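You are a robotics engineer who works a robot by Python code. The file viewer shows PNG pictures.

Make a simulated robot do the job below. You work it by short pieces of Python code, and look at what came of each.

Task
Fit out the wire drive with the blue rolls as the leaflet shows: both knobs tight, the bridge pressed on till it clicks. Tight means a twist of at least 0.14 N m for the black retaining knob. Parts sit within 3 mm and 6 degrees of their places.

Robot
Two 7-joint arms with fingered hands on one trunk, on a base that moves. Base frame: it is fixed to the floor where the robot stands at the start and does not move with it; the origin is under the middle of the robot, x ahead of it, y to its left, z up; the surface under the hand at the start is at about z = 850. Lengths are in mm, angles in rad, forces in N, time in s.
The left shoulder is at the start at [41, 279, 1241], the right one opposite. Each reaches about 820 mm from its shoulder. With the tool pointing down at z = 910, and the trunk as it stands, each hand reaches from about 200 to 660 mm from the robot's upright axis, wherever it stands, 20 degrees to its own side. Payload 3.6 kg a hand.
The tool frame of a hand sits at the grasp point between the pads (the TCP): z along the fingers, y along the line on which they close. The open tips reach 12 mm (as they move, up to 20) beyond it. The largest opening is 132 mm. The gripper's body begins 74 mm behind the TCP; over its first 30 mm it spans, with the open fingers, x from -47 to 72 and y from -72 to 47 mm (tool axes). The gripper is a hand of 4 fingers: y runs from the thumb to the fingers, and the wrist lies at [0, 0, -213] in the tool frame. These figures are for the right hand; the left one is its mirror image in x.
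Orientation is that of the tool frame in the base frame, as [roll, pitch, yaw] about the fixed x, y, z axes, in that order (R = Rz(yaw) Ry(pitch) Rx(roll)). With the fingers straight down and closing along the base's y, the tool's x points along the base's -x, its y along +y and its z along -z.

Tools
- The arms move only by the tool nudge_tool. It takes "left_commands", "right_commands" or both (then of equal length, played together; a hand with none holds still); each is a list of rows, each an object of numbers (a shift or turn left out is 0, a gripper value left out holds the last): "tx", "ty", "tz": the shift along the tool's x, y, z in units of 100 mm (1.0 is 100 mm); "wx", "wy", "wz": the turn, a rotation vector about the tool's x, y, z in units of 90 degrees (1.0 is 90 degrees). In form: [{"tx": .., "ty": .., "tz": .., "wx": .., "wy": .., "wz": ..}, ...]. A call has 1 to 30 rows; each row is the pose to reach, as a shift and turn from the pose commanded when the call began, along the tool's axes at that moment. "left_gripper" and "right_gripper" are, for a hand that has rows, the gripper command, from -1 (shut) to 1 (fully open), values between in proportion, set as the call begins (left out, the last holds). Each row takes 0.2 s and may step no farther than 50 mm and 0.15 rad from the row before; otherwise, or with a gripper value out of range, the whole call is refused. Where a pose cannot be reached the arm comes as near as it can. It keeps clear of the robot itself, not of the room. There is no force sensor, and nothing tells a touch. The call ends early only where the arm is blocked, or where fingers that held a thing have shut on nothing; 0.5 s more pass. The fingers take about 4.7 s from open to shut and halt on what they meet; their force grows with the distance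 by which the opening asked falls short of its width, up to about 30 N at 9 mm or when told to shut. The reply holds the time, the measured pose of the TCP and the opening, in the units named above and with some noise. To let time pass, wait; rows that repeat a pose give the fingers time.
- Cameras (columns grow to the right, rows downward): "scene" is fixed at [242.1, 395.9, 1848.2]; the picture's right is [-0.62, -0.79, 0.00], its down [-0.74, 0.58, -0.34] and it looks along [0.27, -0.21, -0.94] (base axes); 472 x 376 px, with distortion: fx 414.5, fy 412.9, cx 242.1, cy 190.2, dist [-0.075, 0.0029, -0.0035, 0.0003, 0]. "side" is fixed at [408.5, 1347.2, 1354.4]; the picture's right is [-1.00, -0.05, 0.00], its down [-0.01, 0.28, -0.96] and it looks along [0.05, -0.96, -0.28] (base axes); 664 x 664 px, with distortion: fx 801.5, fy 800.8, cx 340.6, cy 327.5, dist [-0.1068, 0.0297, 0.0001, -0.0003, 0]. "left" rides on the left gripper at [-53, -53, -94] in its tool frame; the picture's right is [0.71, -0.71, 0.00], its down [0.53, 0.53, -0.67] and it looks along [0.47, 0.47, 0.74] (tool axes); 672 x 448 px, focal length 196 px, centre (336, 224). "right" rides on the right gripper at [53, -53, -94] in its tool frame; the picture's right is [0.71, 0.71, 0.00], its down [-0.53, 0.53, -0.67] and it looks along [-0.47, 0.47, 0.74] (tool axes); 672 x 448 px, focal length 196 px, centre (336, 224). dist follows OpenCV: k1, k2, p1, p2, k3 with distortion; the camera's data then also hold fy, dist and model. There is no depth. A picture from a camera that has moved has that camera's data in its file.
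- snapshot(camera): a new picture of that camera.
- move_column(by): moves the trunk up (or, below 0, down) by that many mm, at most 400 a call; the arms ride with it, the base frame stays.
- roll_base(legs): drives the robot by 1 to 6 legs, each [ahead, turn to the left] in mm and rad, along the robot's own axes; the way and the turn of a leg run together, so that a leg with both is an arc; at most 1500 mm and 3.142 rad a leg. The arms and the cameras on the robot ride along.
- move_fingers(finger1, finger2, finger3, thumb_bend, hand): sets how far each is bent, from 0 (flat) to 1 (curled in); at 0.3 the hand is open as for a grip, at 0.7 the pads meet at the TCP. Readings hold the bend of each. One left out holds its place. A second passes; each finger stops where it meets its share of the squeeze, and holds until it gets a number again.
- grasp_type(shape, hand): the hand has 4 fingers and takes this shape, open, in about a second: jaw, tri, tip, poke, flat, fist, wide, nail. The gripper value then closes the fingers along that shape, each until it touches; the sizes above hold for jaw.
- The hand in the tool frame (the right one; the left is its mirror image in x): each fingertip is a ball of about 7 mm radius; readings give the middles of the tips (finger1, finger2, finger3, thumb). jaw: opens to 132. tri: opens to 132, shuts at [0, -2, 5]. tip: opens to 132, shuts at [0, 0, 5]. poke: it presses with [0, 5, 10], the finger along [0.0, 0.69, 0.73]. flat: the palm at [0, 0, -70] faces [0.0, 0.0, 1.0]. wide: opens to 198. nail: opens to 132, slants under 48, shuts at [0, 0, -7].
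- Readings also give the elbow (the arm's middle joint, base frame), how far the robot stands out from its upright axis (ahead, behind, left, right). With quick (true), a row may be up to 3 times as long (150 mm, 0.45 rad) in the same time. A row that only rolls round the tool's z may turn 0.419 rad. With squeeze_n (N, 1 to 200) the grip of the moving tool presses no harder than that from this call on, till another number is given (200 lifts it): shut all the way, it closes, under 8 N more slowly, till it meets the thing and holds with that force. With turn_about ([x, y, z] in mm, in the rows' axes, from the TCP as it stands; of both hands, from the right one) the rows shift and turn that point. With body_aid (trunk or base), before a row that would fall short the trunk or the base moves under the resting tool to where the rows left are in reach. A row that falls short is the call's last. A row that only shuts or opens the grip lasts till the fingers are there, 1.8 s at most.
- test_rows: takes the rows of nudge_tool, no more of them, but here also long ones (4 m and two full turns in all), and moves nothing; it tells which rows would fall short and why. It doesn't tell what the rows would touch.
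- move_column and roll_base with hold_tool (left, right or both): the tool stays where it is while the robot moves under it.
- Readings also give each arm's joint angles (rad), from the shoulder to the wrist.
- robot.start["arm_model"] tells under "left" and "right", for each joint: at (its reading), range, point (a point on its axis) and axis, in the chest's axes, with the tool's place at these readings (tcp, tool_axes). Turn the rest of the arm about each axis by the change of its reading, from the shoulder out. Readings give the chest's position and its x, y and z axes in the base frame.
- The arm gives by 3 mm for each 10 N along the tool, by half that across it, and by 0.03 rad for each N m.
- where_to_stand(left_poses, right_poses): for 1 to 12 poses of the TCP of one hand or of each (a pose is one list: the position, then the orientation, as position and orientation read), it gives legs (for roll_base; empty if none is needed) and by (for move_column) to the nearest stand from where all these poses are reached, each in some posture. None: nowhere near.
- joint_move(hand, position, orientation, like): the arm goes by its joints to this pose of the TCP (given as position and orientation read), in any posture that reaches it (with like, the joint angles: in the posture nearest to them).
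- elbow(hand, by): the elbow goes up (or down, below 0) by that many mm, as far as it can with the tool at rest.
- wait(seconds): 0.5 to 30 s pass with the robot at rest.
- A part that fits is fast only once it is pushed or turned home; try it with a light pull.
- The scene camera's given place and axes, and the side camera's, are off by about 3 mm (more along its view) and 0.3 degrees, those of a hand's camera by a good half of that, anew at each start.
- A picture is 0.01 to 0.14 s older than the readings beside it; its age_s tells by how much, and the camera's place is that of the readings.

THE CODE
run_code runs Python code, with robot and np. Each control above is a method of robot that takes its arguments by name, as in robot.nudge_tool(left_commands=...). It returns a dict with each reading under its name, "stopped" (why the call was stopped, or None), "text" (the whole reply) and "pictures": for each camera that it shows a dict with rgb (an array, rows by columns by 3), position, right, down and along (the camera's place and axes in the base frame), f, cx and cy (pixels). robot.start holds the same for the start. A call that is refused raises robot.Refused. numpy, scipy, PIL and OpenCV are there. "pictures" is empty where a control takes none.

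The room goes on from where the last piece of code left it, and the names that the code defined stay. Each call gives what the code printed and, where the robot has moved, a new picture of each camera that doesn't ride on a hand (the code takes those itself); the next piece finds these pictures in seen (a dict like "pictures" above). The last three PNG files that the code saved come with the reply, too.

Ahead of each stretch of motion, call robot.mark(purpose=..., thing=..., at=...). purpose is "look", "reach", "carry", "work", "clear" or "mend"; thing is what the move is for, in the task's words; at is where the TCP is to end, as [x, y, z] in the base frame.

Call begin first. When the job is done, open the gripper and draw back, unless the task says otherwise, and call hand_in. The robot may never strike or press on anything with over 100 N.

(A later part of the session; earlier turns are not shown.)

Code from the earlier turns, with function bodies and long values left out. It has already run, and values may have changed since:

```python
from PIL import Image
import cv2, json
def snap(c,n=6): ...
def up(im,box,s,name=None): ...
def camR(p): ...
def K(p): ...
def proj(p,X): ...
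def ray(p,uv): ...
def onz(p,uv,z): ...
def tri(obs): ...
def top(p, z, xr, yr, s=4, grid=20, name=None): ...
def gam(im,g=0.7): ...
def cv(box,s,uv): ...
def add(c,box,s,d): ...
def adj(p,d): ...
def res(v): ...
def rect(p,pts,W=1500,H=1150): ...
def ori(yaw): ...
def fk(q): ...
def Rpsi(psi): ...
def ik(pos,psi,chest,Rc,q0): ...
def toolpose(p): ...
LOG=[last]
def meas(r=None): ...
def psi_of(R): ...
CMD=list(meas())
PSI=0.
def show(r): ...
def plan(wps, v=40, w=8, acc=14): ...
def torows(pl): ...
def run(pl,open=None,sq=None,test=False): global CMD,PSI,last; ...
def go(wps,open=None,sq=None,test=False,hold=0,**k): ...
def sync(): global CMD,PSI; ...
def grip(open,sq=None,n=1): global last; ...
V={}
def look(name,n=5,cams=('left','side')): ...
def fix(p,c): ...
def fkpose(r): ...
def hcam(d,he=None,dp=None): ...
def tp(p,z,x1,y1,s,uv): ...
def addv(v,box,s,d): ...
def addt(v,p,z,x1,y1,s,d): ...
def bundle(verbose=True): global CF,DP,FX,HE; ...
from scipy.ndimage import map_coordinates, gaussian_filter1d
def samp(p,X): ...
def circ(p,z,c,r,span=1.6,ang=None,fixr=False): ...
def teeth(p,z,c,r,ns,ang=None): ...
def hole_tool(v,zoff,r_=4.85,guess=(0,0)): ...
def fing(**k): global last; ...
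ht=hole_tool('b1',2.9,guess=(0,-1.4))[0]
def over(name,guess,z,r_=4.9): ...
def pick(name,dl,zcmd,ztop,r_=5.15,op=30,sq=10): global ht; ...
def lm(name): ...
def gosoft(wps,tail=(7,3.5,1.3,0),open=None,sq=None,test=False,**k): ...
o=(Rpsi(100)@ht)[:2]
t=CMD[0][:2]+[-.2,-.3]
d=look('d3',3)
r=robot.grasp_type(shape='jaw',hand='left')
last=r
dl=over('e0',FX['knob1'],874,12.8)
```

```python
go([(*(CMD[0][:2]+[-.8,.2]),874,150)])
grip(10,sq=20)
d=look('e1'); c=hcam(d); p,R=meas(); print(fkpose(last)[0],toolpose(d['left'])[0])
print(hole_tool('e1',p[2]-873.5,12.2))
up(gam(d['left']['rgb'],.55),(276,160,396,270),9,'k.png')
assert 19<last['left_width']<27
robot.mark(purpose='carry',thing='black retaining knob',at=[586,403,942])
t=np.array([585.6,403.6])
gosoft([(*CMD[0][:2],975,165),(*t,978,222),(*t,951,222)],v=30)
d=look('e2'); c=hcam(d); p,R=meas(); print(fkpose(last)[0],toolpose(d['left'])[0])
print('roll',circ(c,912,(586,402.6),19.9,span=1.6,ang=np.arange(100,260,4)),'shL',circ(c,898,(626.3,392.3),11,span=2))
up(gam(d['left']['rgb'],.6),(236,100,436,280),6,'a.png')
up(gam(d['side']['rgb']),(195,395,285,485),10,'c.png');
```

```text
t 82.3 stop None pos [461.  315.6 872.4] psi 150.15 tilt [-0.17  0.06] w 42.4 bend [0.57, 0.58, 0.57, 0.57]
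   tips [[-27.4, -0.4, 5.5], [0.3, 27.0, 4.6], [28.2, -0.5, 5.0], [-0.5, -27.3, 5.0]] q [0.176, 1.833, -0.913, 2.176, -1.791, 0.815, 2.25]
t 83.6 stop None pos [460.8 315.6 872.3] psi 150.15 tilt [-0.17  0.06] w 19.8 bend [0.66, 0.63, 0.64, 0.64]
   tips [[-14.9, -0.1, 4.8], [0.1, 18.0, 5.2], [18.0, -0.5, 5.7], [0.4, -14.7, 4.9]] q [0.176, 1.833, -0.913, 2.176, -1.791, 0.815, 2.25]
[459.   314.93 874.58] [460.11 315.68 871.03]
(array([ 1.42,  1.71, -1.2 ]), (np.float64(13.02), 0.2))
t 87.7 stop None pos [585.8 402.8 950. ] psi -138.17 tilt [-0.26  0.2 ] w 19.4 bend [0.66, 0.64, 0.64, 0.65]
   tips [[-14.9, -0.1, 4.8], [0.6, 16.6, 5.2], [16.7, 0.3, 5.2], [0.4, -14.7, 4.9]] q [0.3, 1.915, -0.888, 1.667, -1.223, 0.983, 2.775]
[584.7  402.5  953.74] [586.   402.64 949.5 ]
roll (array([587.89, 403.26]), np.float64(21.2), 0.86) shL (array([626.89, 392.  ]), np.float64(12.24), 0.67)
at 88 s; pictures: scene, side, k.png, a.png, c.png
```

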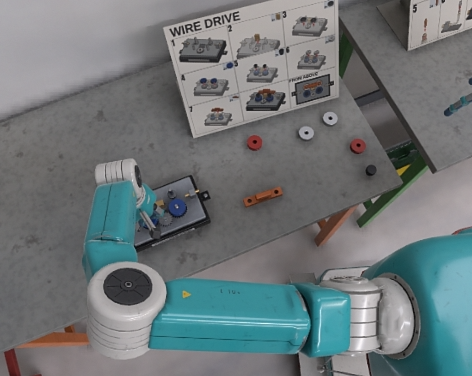

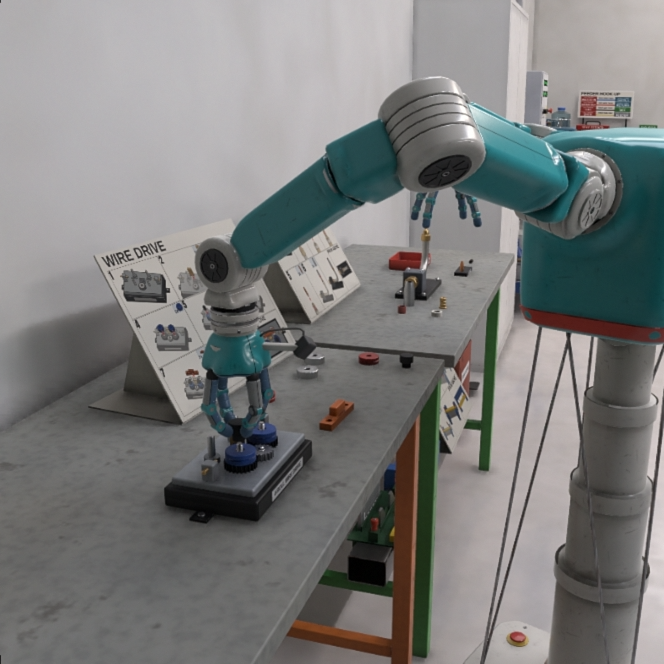

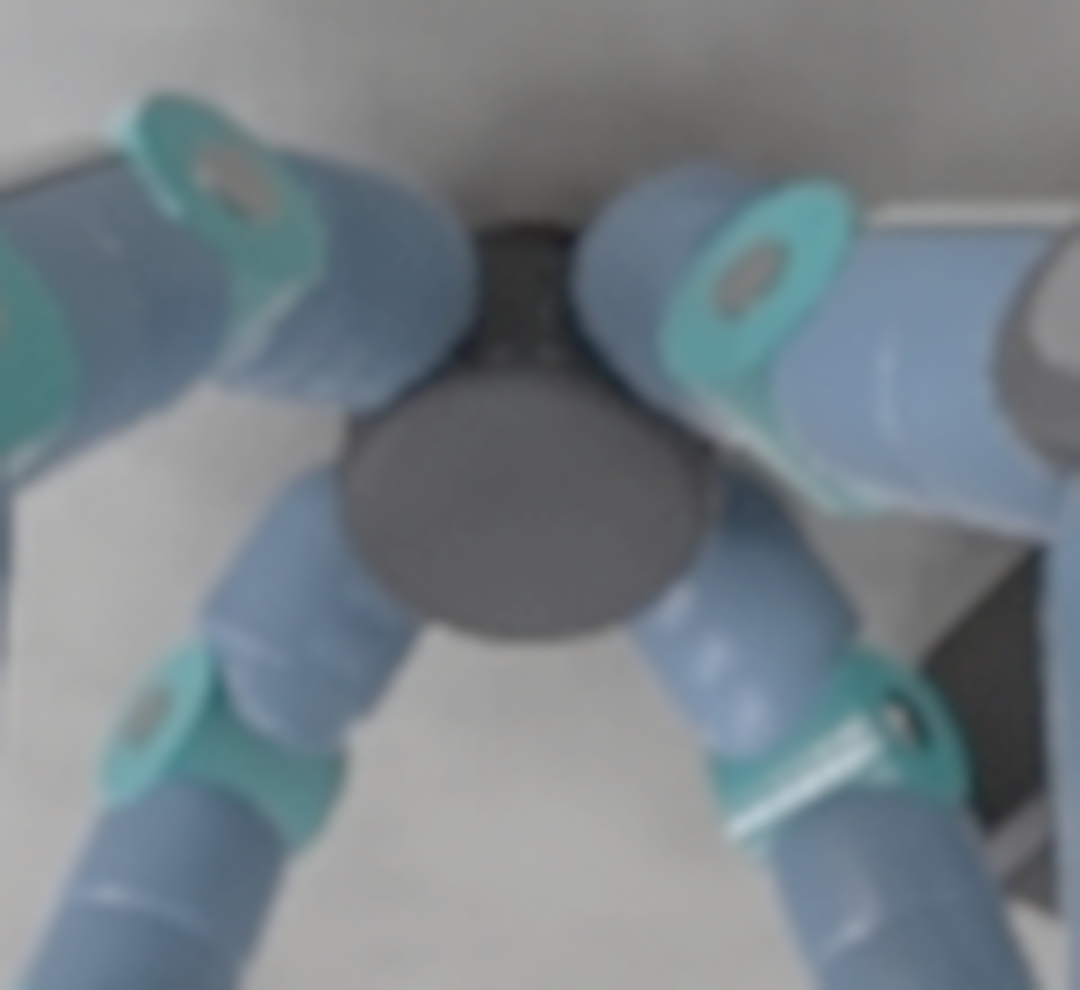

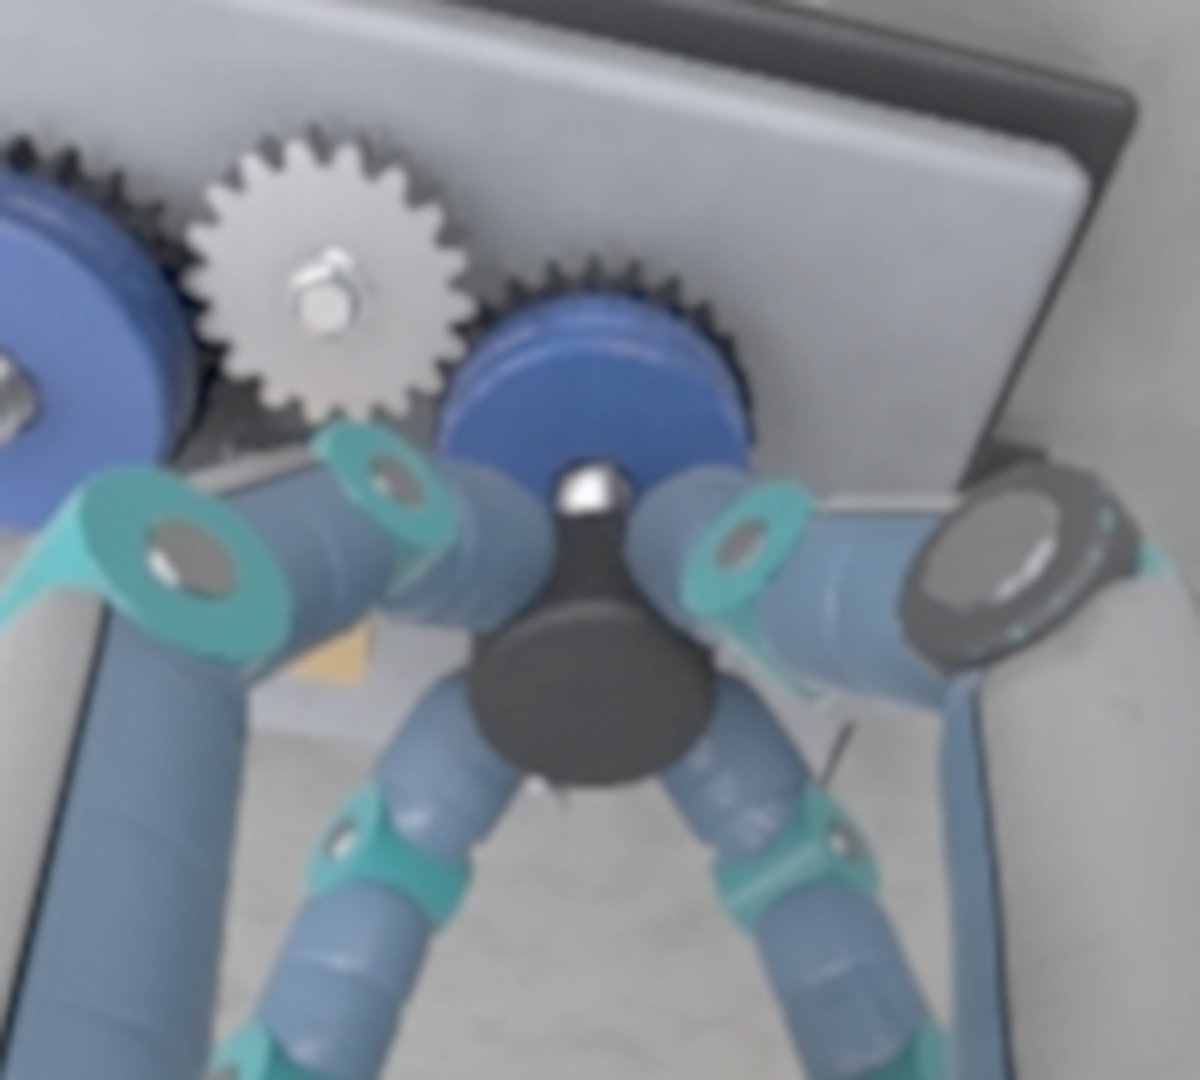

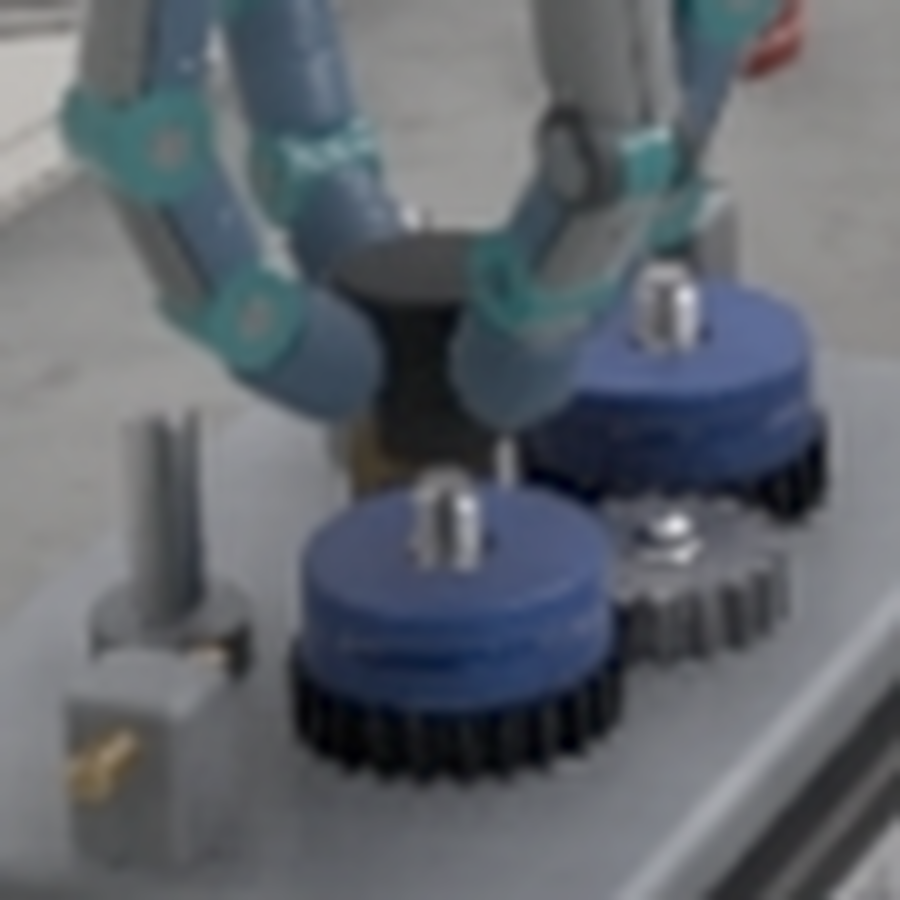

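```python
def overlay(p,box,s,circles,g=.55):
    o=up(gam(p['rgb'],g),box,s); a=np.radians(np.arange(0,360,9))
    for C,r_,col in circles:
        uv=(proj(p,np.array(C)+r_*np.stack([np.cos(a),np.sin(a),0*a],-1))-box[:2]+.5)*s-.5
        for u in uv: cv2.circle(o,(int(round(u[0])),int(round(u[1]))),1,col,-1)
    return o
kt=hole_tool('e2',-1.2,12.8,guess=(2,0)); print(kt); kt=kt[0]
print('hole',circ(c,912,(586,402.6),5.2,span=1.2,ang=np.arange(110,250,5),fixr=True),'rim',circ(c,912,(586,402.6),20,span=1,ang=np.arange(90,270,5),fixr=True),'bottom',circ(c,898,(586,402.6),20,span=1,ang=np.arange(110,250,5),fixr=True),'FR',circ(c,922.5,(567.6,333.3),3.1,span=1.2),'hub',circ(c,902.8,(564.3,371.7),3,span=1.2))
k0=p+R@kt; k1=p+R@(kt+[0,0,23.5]);print(k0,k1)
cs=[(k0,12.8,(255,0,0)),(k0-[0,0,12.5],12.8,(255,128,0)),(k1,8.3,(255,255,0)),((585.9,402.7,922.5),3.1,(0,255,0)),((585.9,402.7,912),20,(0,255,0)),((585.9,402.7,912),5.2,(0,255,0))]
Image.fromarray(np.hstack([overlay(c,(296,140,376,240),9,cs),overlay(dict(CF['side'],rgb=d['side']['rgb']),(210,412,270,472),15,cs)])).save('a.png')
```

```text
(array([ 1.56,  1.65, -1.21]), (np.float64(12.82), 0.16))
hole (array([588.89, 402.78]), np.float64(5.2), 0.08) rim (array([586.71, 402.7 ]), np.float64(20.0), 0.11) bottom (array([587.27, 402.96]), np.float64(20.0), 0.1) FR (array([568.57, 333.36]), np.float64(3.12), 0.06) hub (array([564.76, 371.49]), np.float64(3.0), 0.11)
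[588.07 402.61 951.2 ] [587.97 402.69 927.7 ]
at 88 s; pictures: a.png
```

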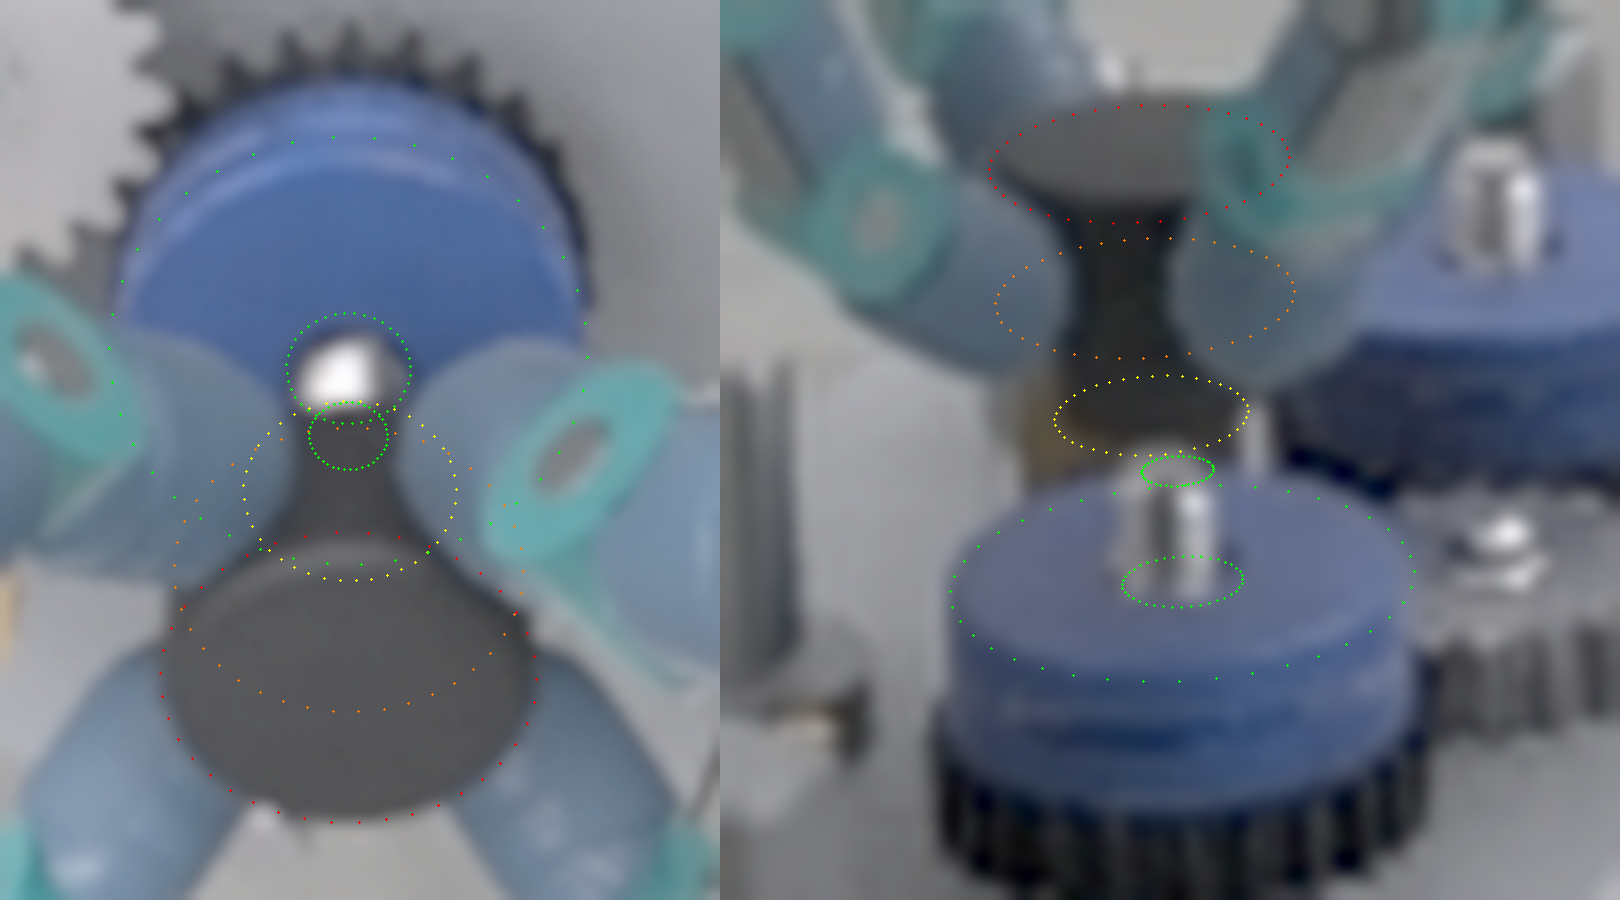

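```python
t=CMD[0][:2]+[-1.0,0]
go([(*t,947.5,222),(*t,940.5,222)],v=3,acc=4)
def kview(name):
    d=look(name,5); p,R=meas(); f,Rf=fkpose(last); print('fk',f,'psi fk %.2f'%psi_of(Rf),'cam',toolpose(d['left'])[0],'cmd',CMD[0],PSI)
    u=proj(CF['side'],[*AX,925]).astype(int)
    Image.fromarray(np.hstack([up(gam(d['left']['rgb'],.55),(286,150,386,250),9),up(gam(d['side']['rgb'],.55),(u[0]-25,u[1]-30,u[0]+25,u[1]+30),15)])).save(name+'.png')
AX=t+(Rpsi(222)@kt)[:2]; print(AX)
kview('e3')
```

```text
t 89.0 stop None pos [585.  402.3 940.3] psi -138.17 tilt [-0.17  0.28] w 19.4 bend [0.66, 0.64, 0.64, 0.65]
   tips [[-14.9, -0.1, 4.8], [0.6, 16.6, 5.2], [16.7, 0.3, 5.2], [0.4, -14.7, 4.9]] q [0.291, 1.895, -0.894, 1.665, -1.243, 0.967, 2.784]
[586.87 403.42]
fk [583.07 402.6  942.83] psi fk -138.27 cam [584.71 404.41 940.39] cmd [584.6 403.6 940.5] 222.0
at 89 s; pictures: scene, side, e3.png
```

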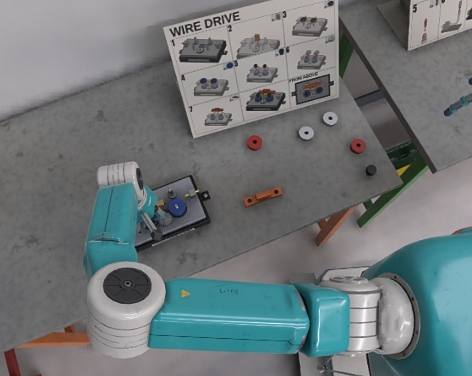

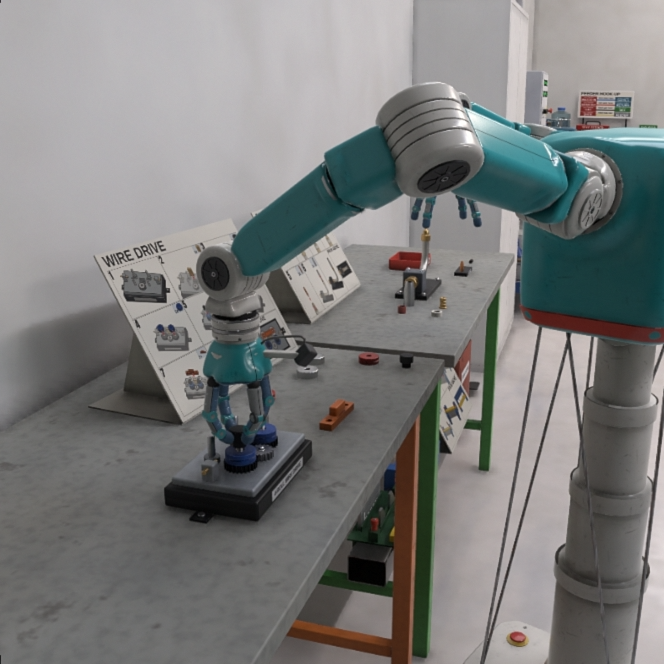

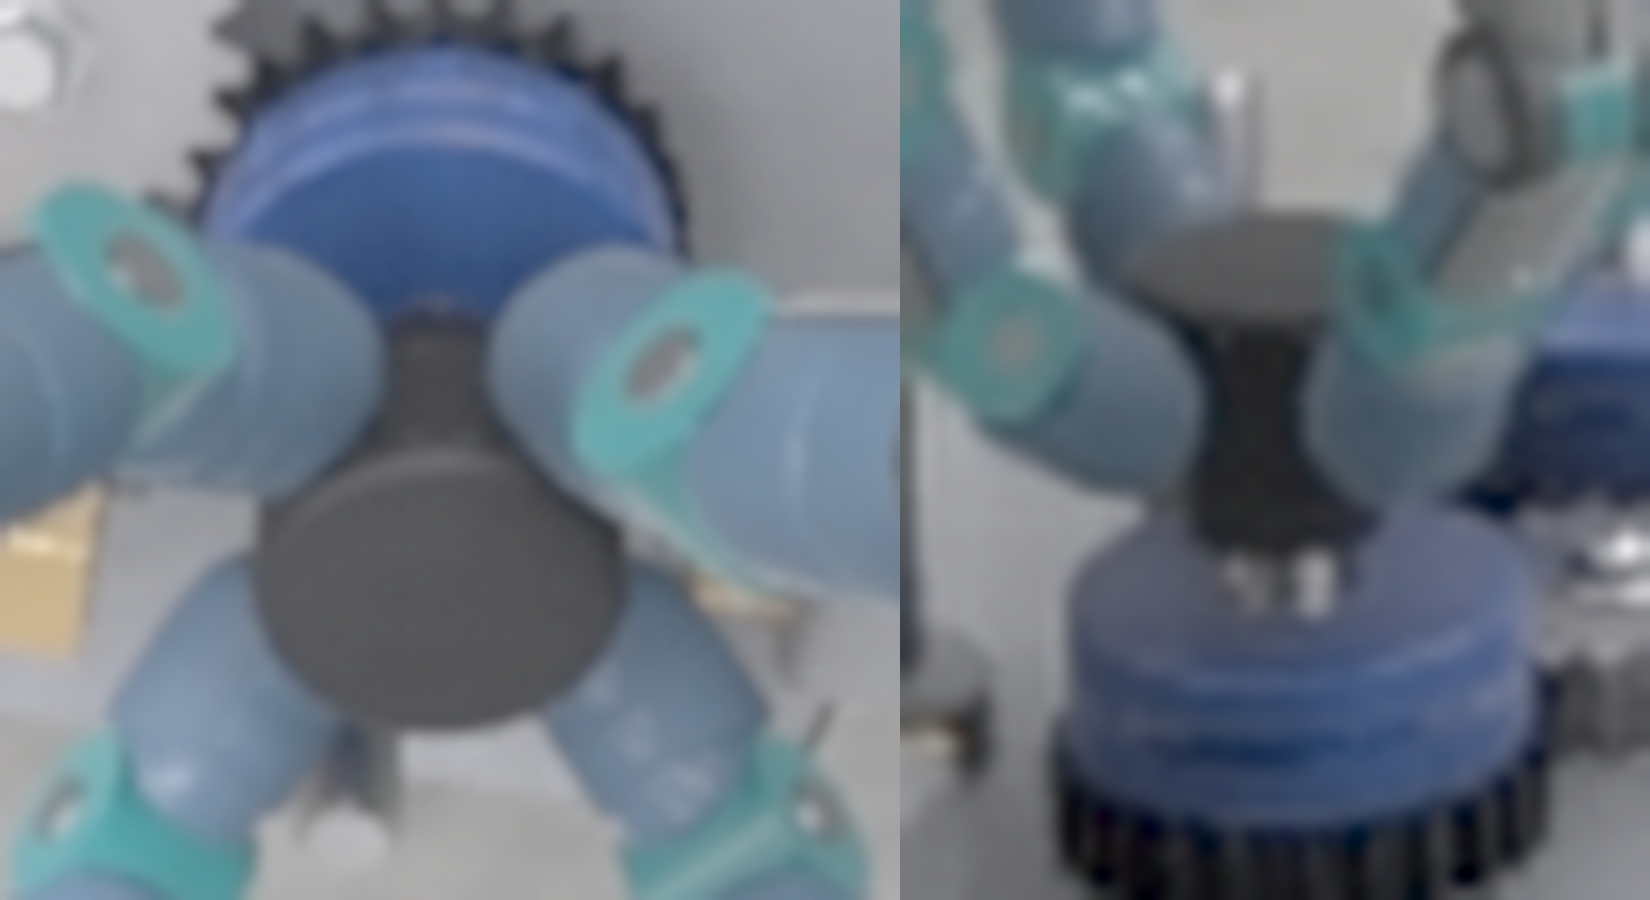

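```python
go([(*t,935.5,222)],v=3,acc=4)
kview('e4')
```

```text
t 89.9 stop None pos [585.  402.3 939.9] psi -138.17 tilt [0.07 0.18] w 19.4 bend [0.66, 0.64, 0.64, 0.65]
   tips [[-14.9, -0.1, 4.8], [0.6, 16.6, 5.2], [16.7, 0.3, 5.2], [0.4, -14.7, 4.9]] q [0.29, 1.894, -0.894, 1.663, -1.246, 0.963, 2.787]
fk [583.68 403.38 942.27] psi fk -138.11 cam [584.61 403.01 939.41] cmd [584.6 403.6 935.5] 222.0
at 90 s; pictures: scene, side, e4.png
```

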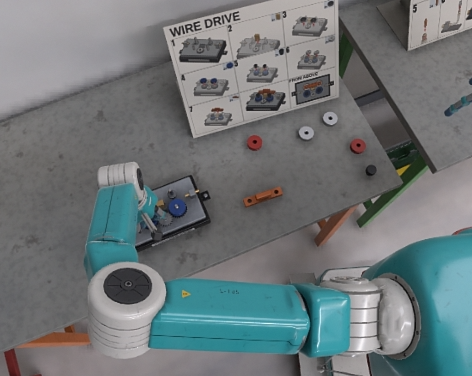

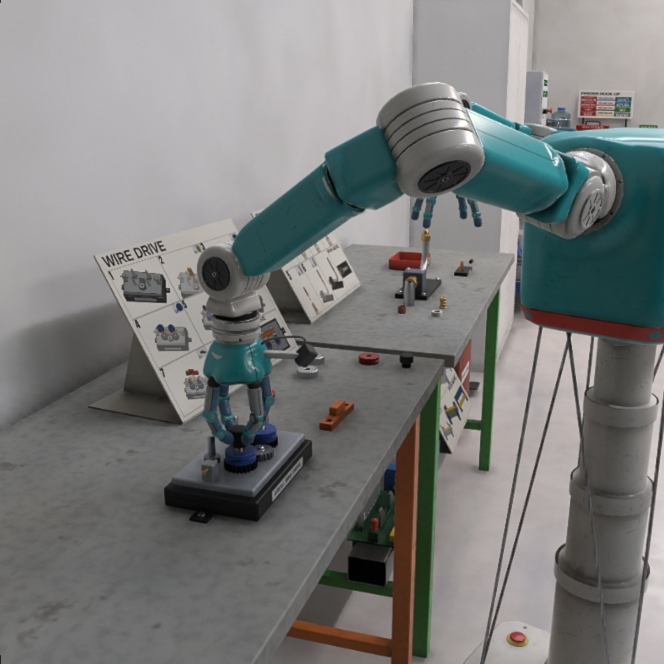

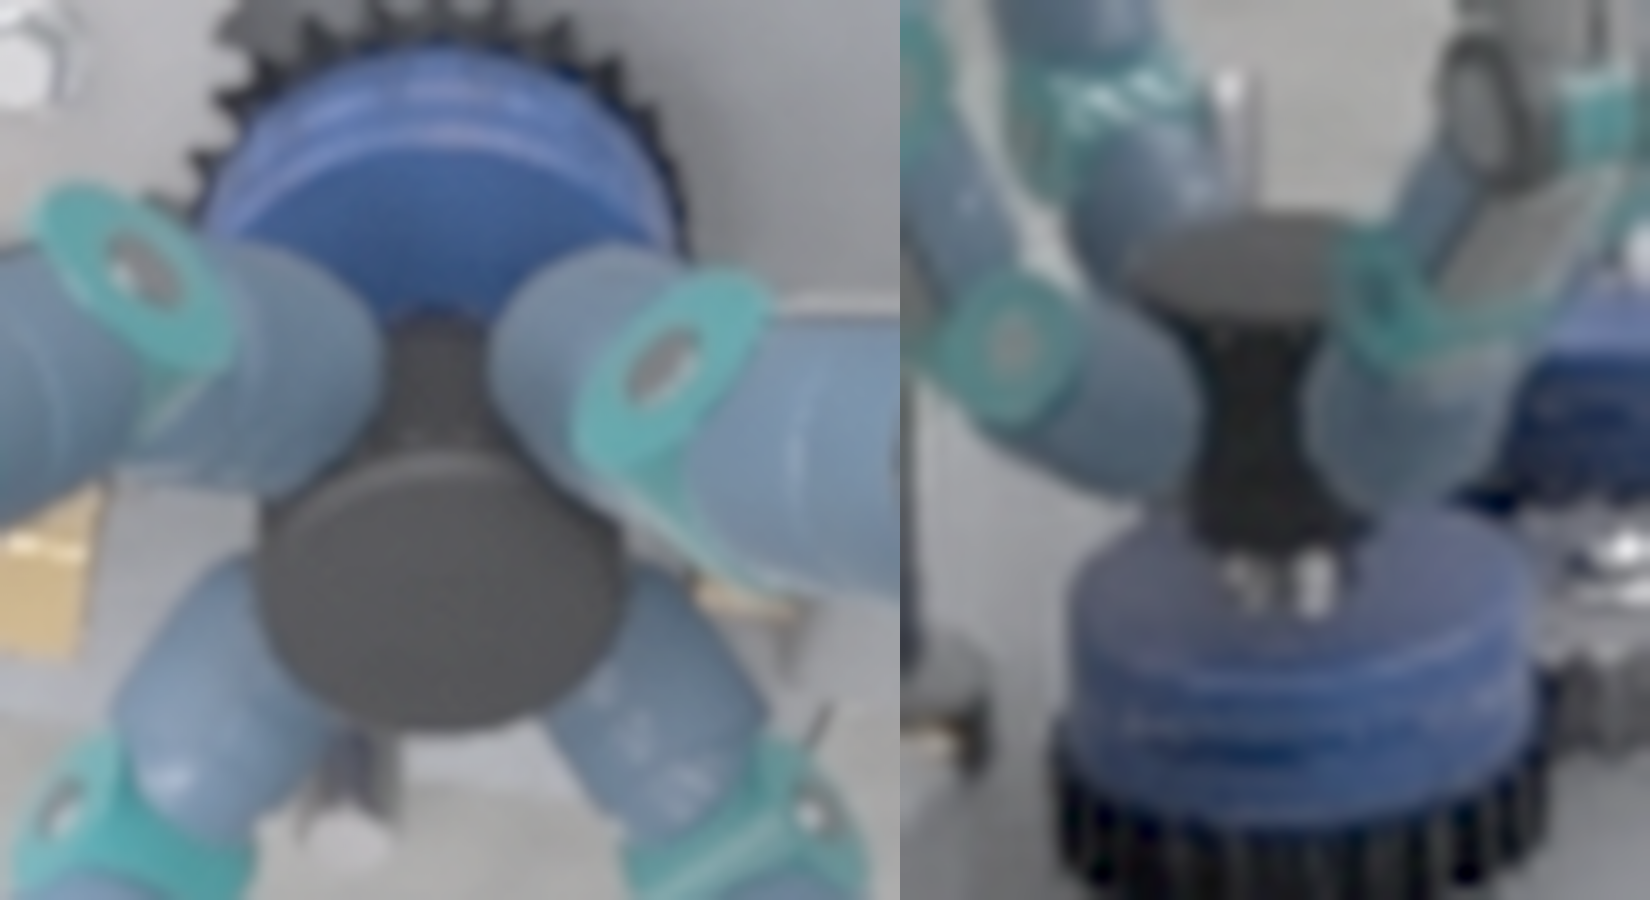

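```python
def turn(to,z0,z1,step=8,open=None,sq=None,off=None):
    off=kt if off is None else off
    n=int(np.ceil(abs(to-PSI)/step)); pl=[]
    for i in range(1,n+1):
        a=PSI+(to-PSI)*i/n; pl.append([*(AX-(Rpsi(a)@off)[:2]),z0+(z1-z0)*i/n,a])
    return run(np.array(pl),open,sq)
turn(52,936.5,935.8)
kview('e5')
```

```text
t 94.8 stop None pos [589.4 403.7 939.6] psi 52.06 tilt [0.14 0.33] w 19.9 bend [0.65, 0.64, 0.64, 0.64]
   tips [[-14.9, -0.1, 4.8], [-0.5, 18.1, 5.9], [16.7, 0.3, 5.2], [0.4, -14.7, 4.9]] q [0.236, 1.876, -0.824, 1.642, -1.255, 0.981, -0.18]
fk [587.41 403.09 941.44] psi fk 51.98 cam [589.67 403.22 938.72] cmd [589.13 403.63 935.8 ] 52.0
at 95 s; pictures: scene, side, e5.png
```

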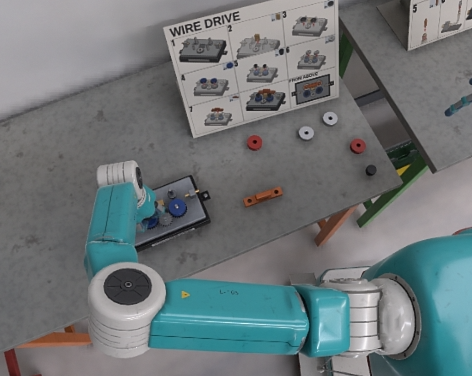

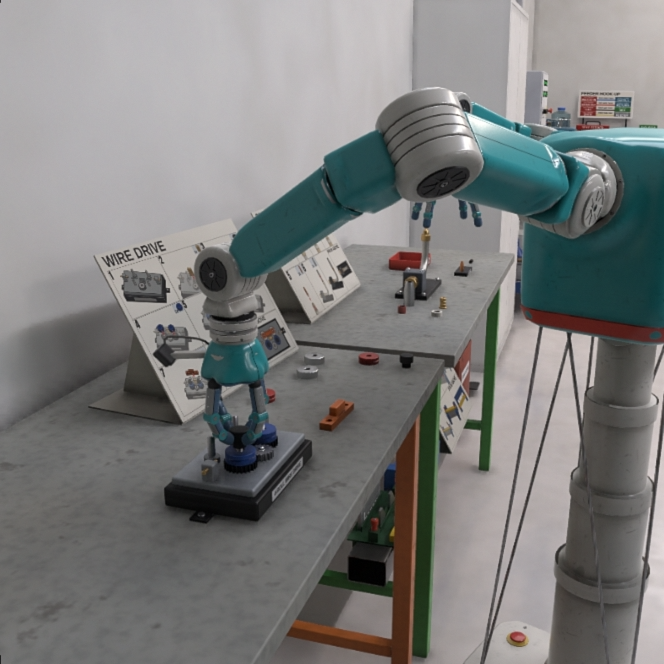

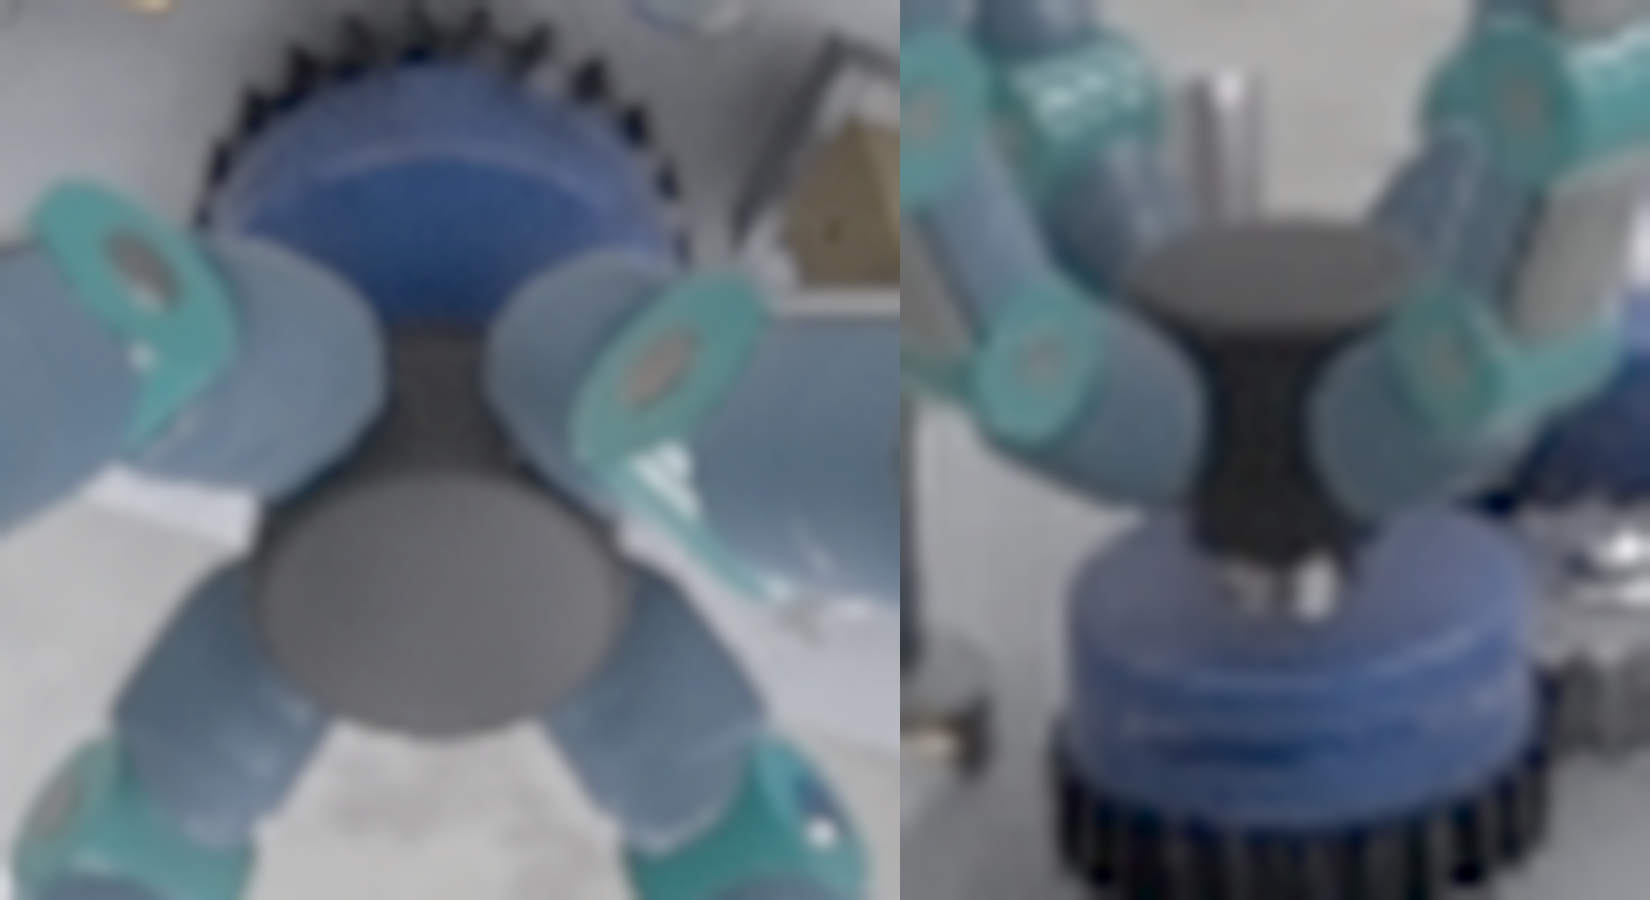

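```python
turn(-103,936.5,936)
kview('e6')
def ktop(name,ax=None):
    # row of the knob top's near edge and of its neck's lower edge in the side picture, as heights
    p=dict(CF['side'],rgb=V[name]['side']['rgb']); ax=np.array(SA if ax is None else ax)
    e=p['position'][:2]-ax; e/=np.linalg.norm(e); n=np.array([-e[1],e[0]]); out=[]
    for r_,zs,sg,w in [(12,np.arange(933,946,.05),1,3),(8.3,np.arange(910,922,.05),-1,3.5)]:
        X=np.array([[[*(ax+e*np.sqrt(r_**2-s*s)+n*s),z] for z in zs] for s in np.linspace(-w,w,9)])
        g=sg*gaussian_filter1d(samp(p,X).mean((0,2)),10,order=1,mode='nearest'); out.append(round(zs[g.argmax()],2))
    return out
SA=(586.7,402.7)
for v in ['e3','e4','e5','e6']: print(v,ktop(v))
```

```text
t 99.3 stop None pos [585.3 401.  938.4] psi -102.94 tilt [-0.02  0.06] w 19.9 bend [0.65, 0.64, 0.64, 0.65]
   tips [[-14.9, -0.1, 4.8], [0.1, 17.0, 5.4], [16.7, 0.3, 5.2], [0.4, -14.7, 4.9]] q [0.169, 1.881, -0.764, 1.653, -1.248, 0.972, -2.882]
fk [583.47 401.91 940.4 ] psi fk -102.96 cam [585.57 401.43 938.78] cmd [584.91 402.27 936.  ] -103.0
e3 [np.float64(943.55), np.float64(919.45)]
e4 [np.float64(943.45), np.float64(919.4)]
e5 [np.float64(942.7), np.float64(918.45)]
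e6 [np.float64(941.95), np.float64(918.2)]
at 99 s; pictures: scene, side, e6.png
```

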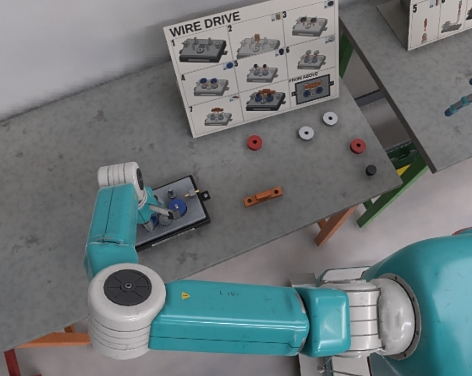

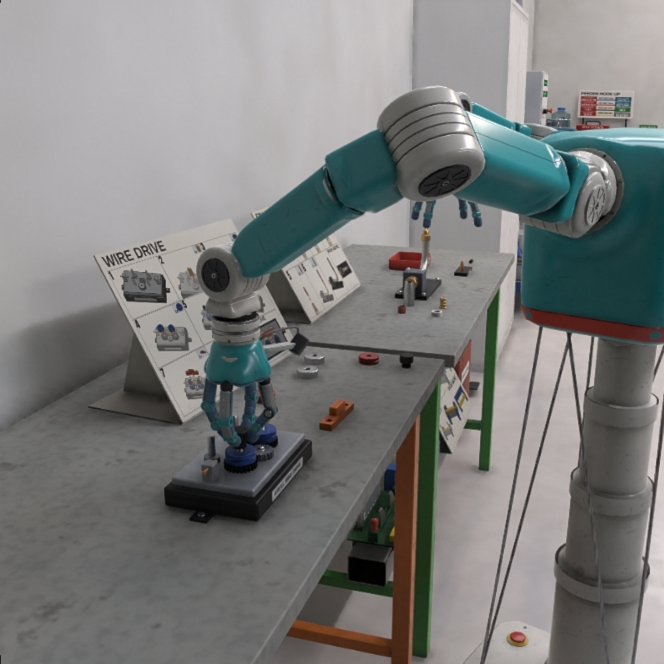

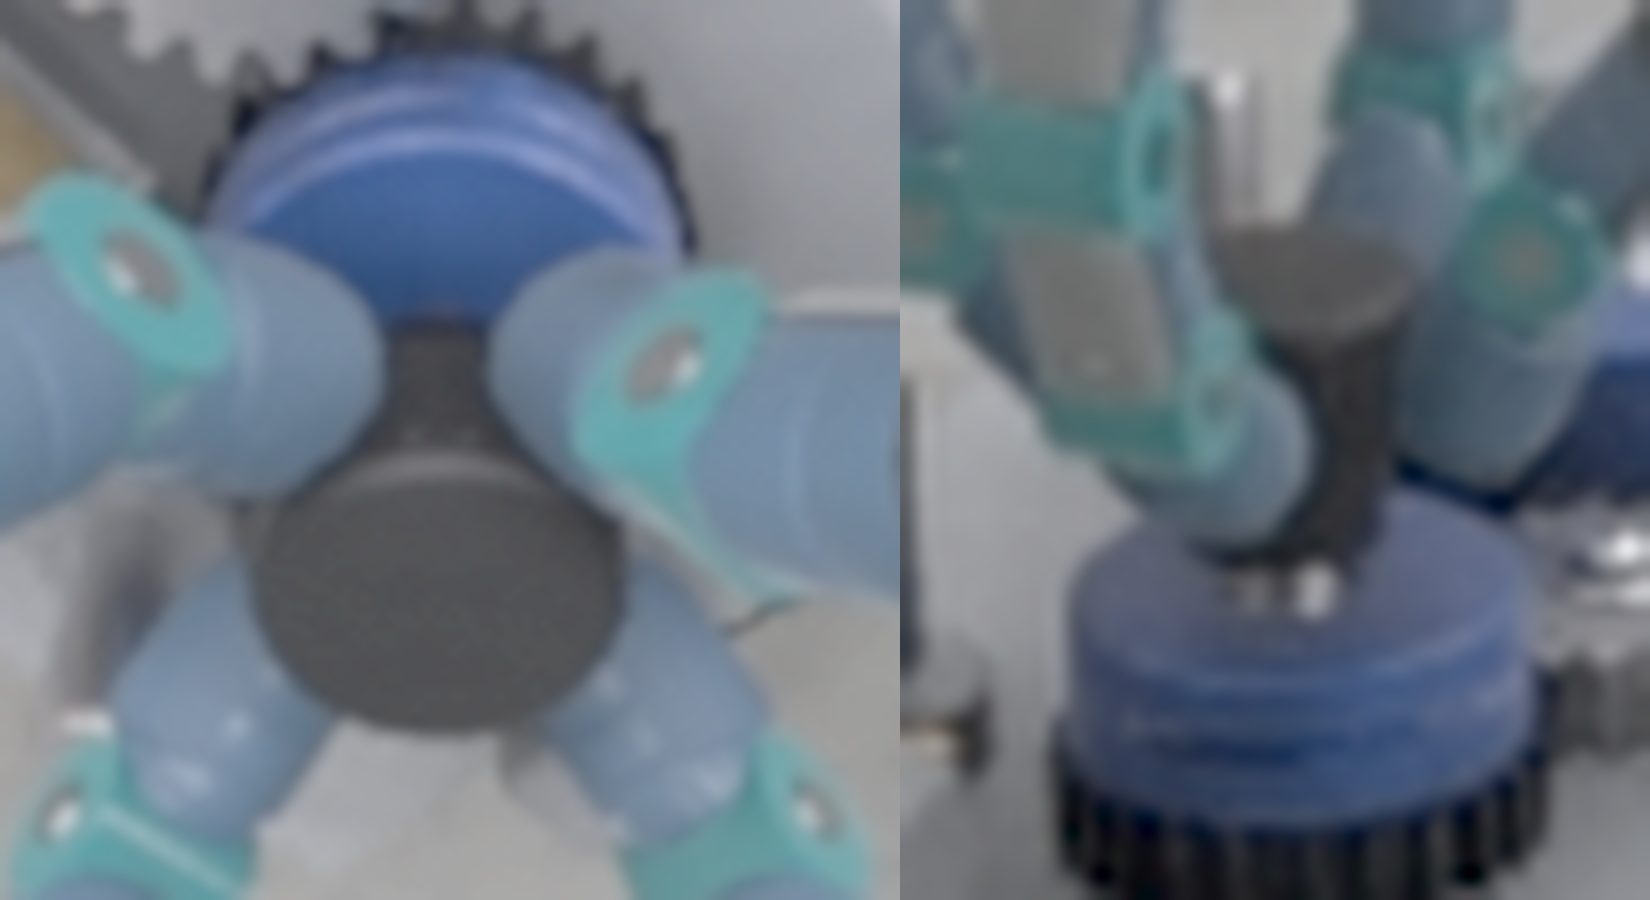

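```python
def roll(to,z,step=23,open=None,sq=None,test=False):
    s=np.sign(to-PSI); a0=PSI+s*7.5; a1=to-s*7.5
    n=int(np.ceil(abs(a1-a0)/step))
    return run(np.array([[*AX,z,a] for a in [*np.linspace(a0,a1,n+1),to]]),open,sq,test)
robot.mark(purpose='work',thing='black retaining knob',at=[587,403,938])
grip(36)
roll(225,939)
kview('e7'); print(ktop('e7'))
grip(10,sq=20)
kview('e8')
roll(-103,938,step=16)
kview('e9'); print(ktop('e9'))
```

```text
t 100.4 stop None pos [585.7 401.7 935.1] psi -102.99 tilt [-0.08 -0.22] w 35.6 bend [0.6, 0.59, 0.59, 0.6]
   tips [[-23.6, 0.0, 5.2], [0.2, 24.9, 4.2], [25.0, -0.3, 4.5], [-0.4, -25.3, 4.5]] q [0.169, 1.874, -0.766, 1.651, -1.253, 0.969, -2.882]
t 104.2 stop None pos [586.9 402.6 938.6] psi -135.08 tilt [-0.11 -0.06] w 35.4 bend [0.59, 0.59, 0.59, 0.6]
   tips [[-23.6, 0.0, 5.2], [0.2, 24.9, 4.2], [25.0, -0.3, 4.5], [-0.4, -25.3, 4.5]] q [0.199, 1.883, -0.794, 1.646, -1.241, 0.974, 2.831]
fk [584.92 403.54 940.22] psi fk -135.05 cam [587.32 404.3  939.08] cmd [586.87 403.42 939.  ] 225.0
[np.float64(942.2), np.float64(918.25)]
t 105.1 stop None pos [587.5 403.3 938.8] psi -135.02 tilt [-0.27 -0.06] w 22.9 bend [0.64, 0.64, 0.65, 0.63]
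   tips [[-16.8, -0.2, 4.6], [-0.3, 16.4, 3.8], [15.4, 1.1, 4.4], [0.2, -15.4, 5.5]] q [0.197, 1.88, -0.794, 1.646, -1.243, 0.974, 2.833]
fk [584.04 403.71 938.55] psi fk -135.00 cam [586.01 404.48 936.91] cmd [586.87 403.42 939.  ] 225.0
t 110.0 stop None pos [586.6 403.8 937.1] psi -102.88 tilt [-0.08 -0.22] w 23.9 bend [0.65, 0.65, 0.65, 0.63]
   tips [[-16.2, -0.5, 4.7], [-0.3, 16.4, 3.8], [15.4, 1.1, 4.4], [0.8, -15.4, 4.3]] q [0.084, 1.873, -0.677, 1.642, -1.248, 0.974, -2.887]
fk [583.79 403.78 937.02] psi fk -102.86 cam [586.7  403.97 935.95] cmd [586.87 403.42 938.  ] -103.0
[np.float64(940.8), np.float64(916.85)]
at 110 s; pictures: scene, side, e7.png, e8.png, e9.png
```

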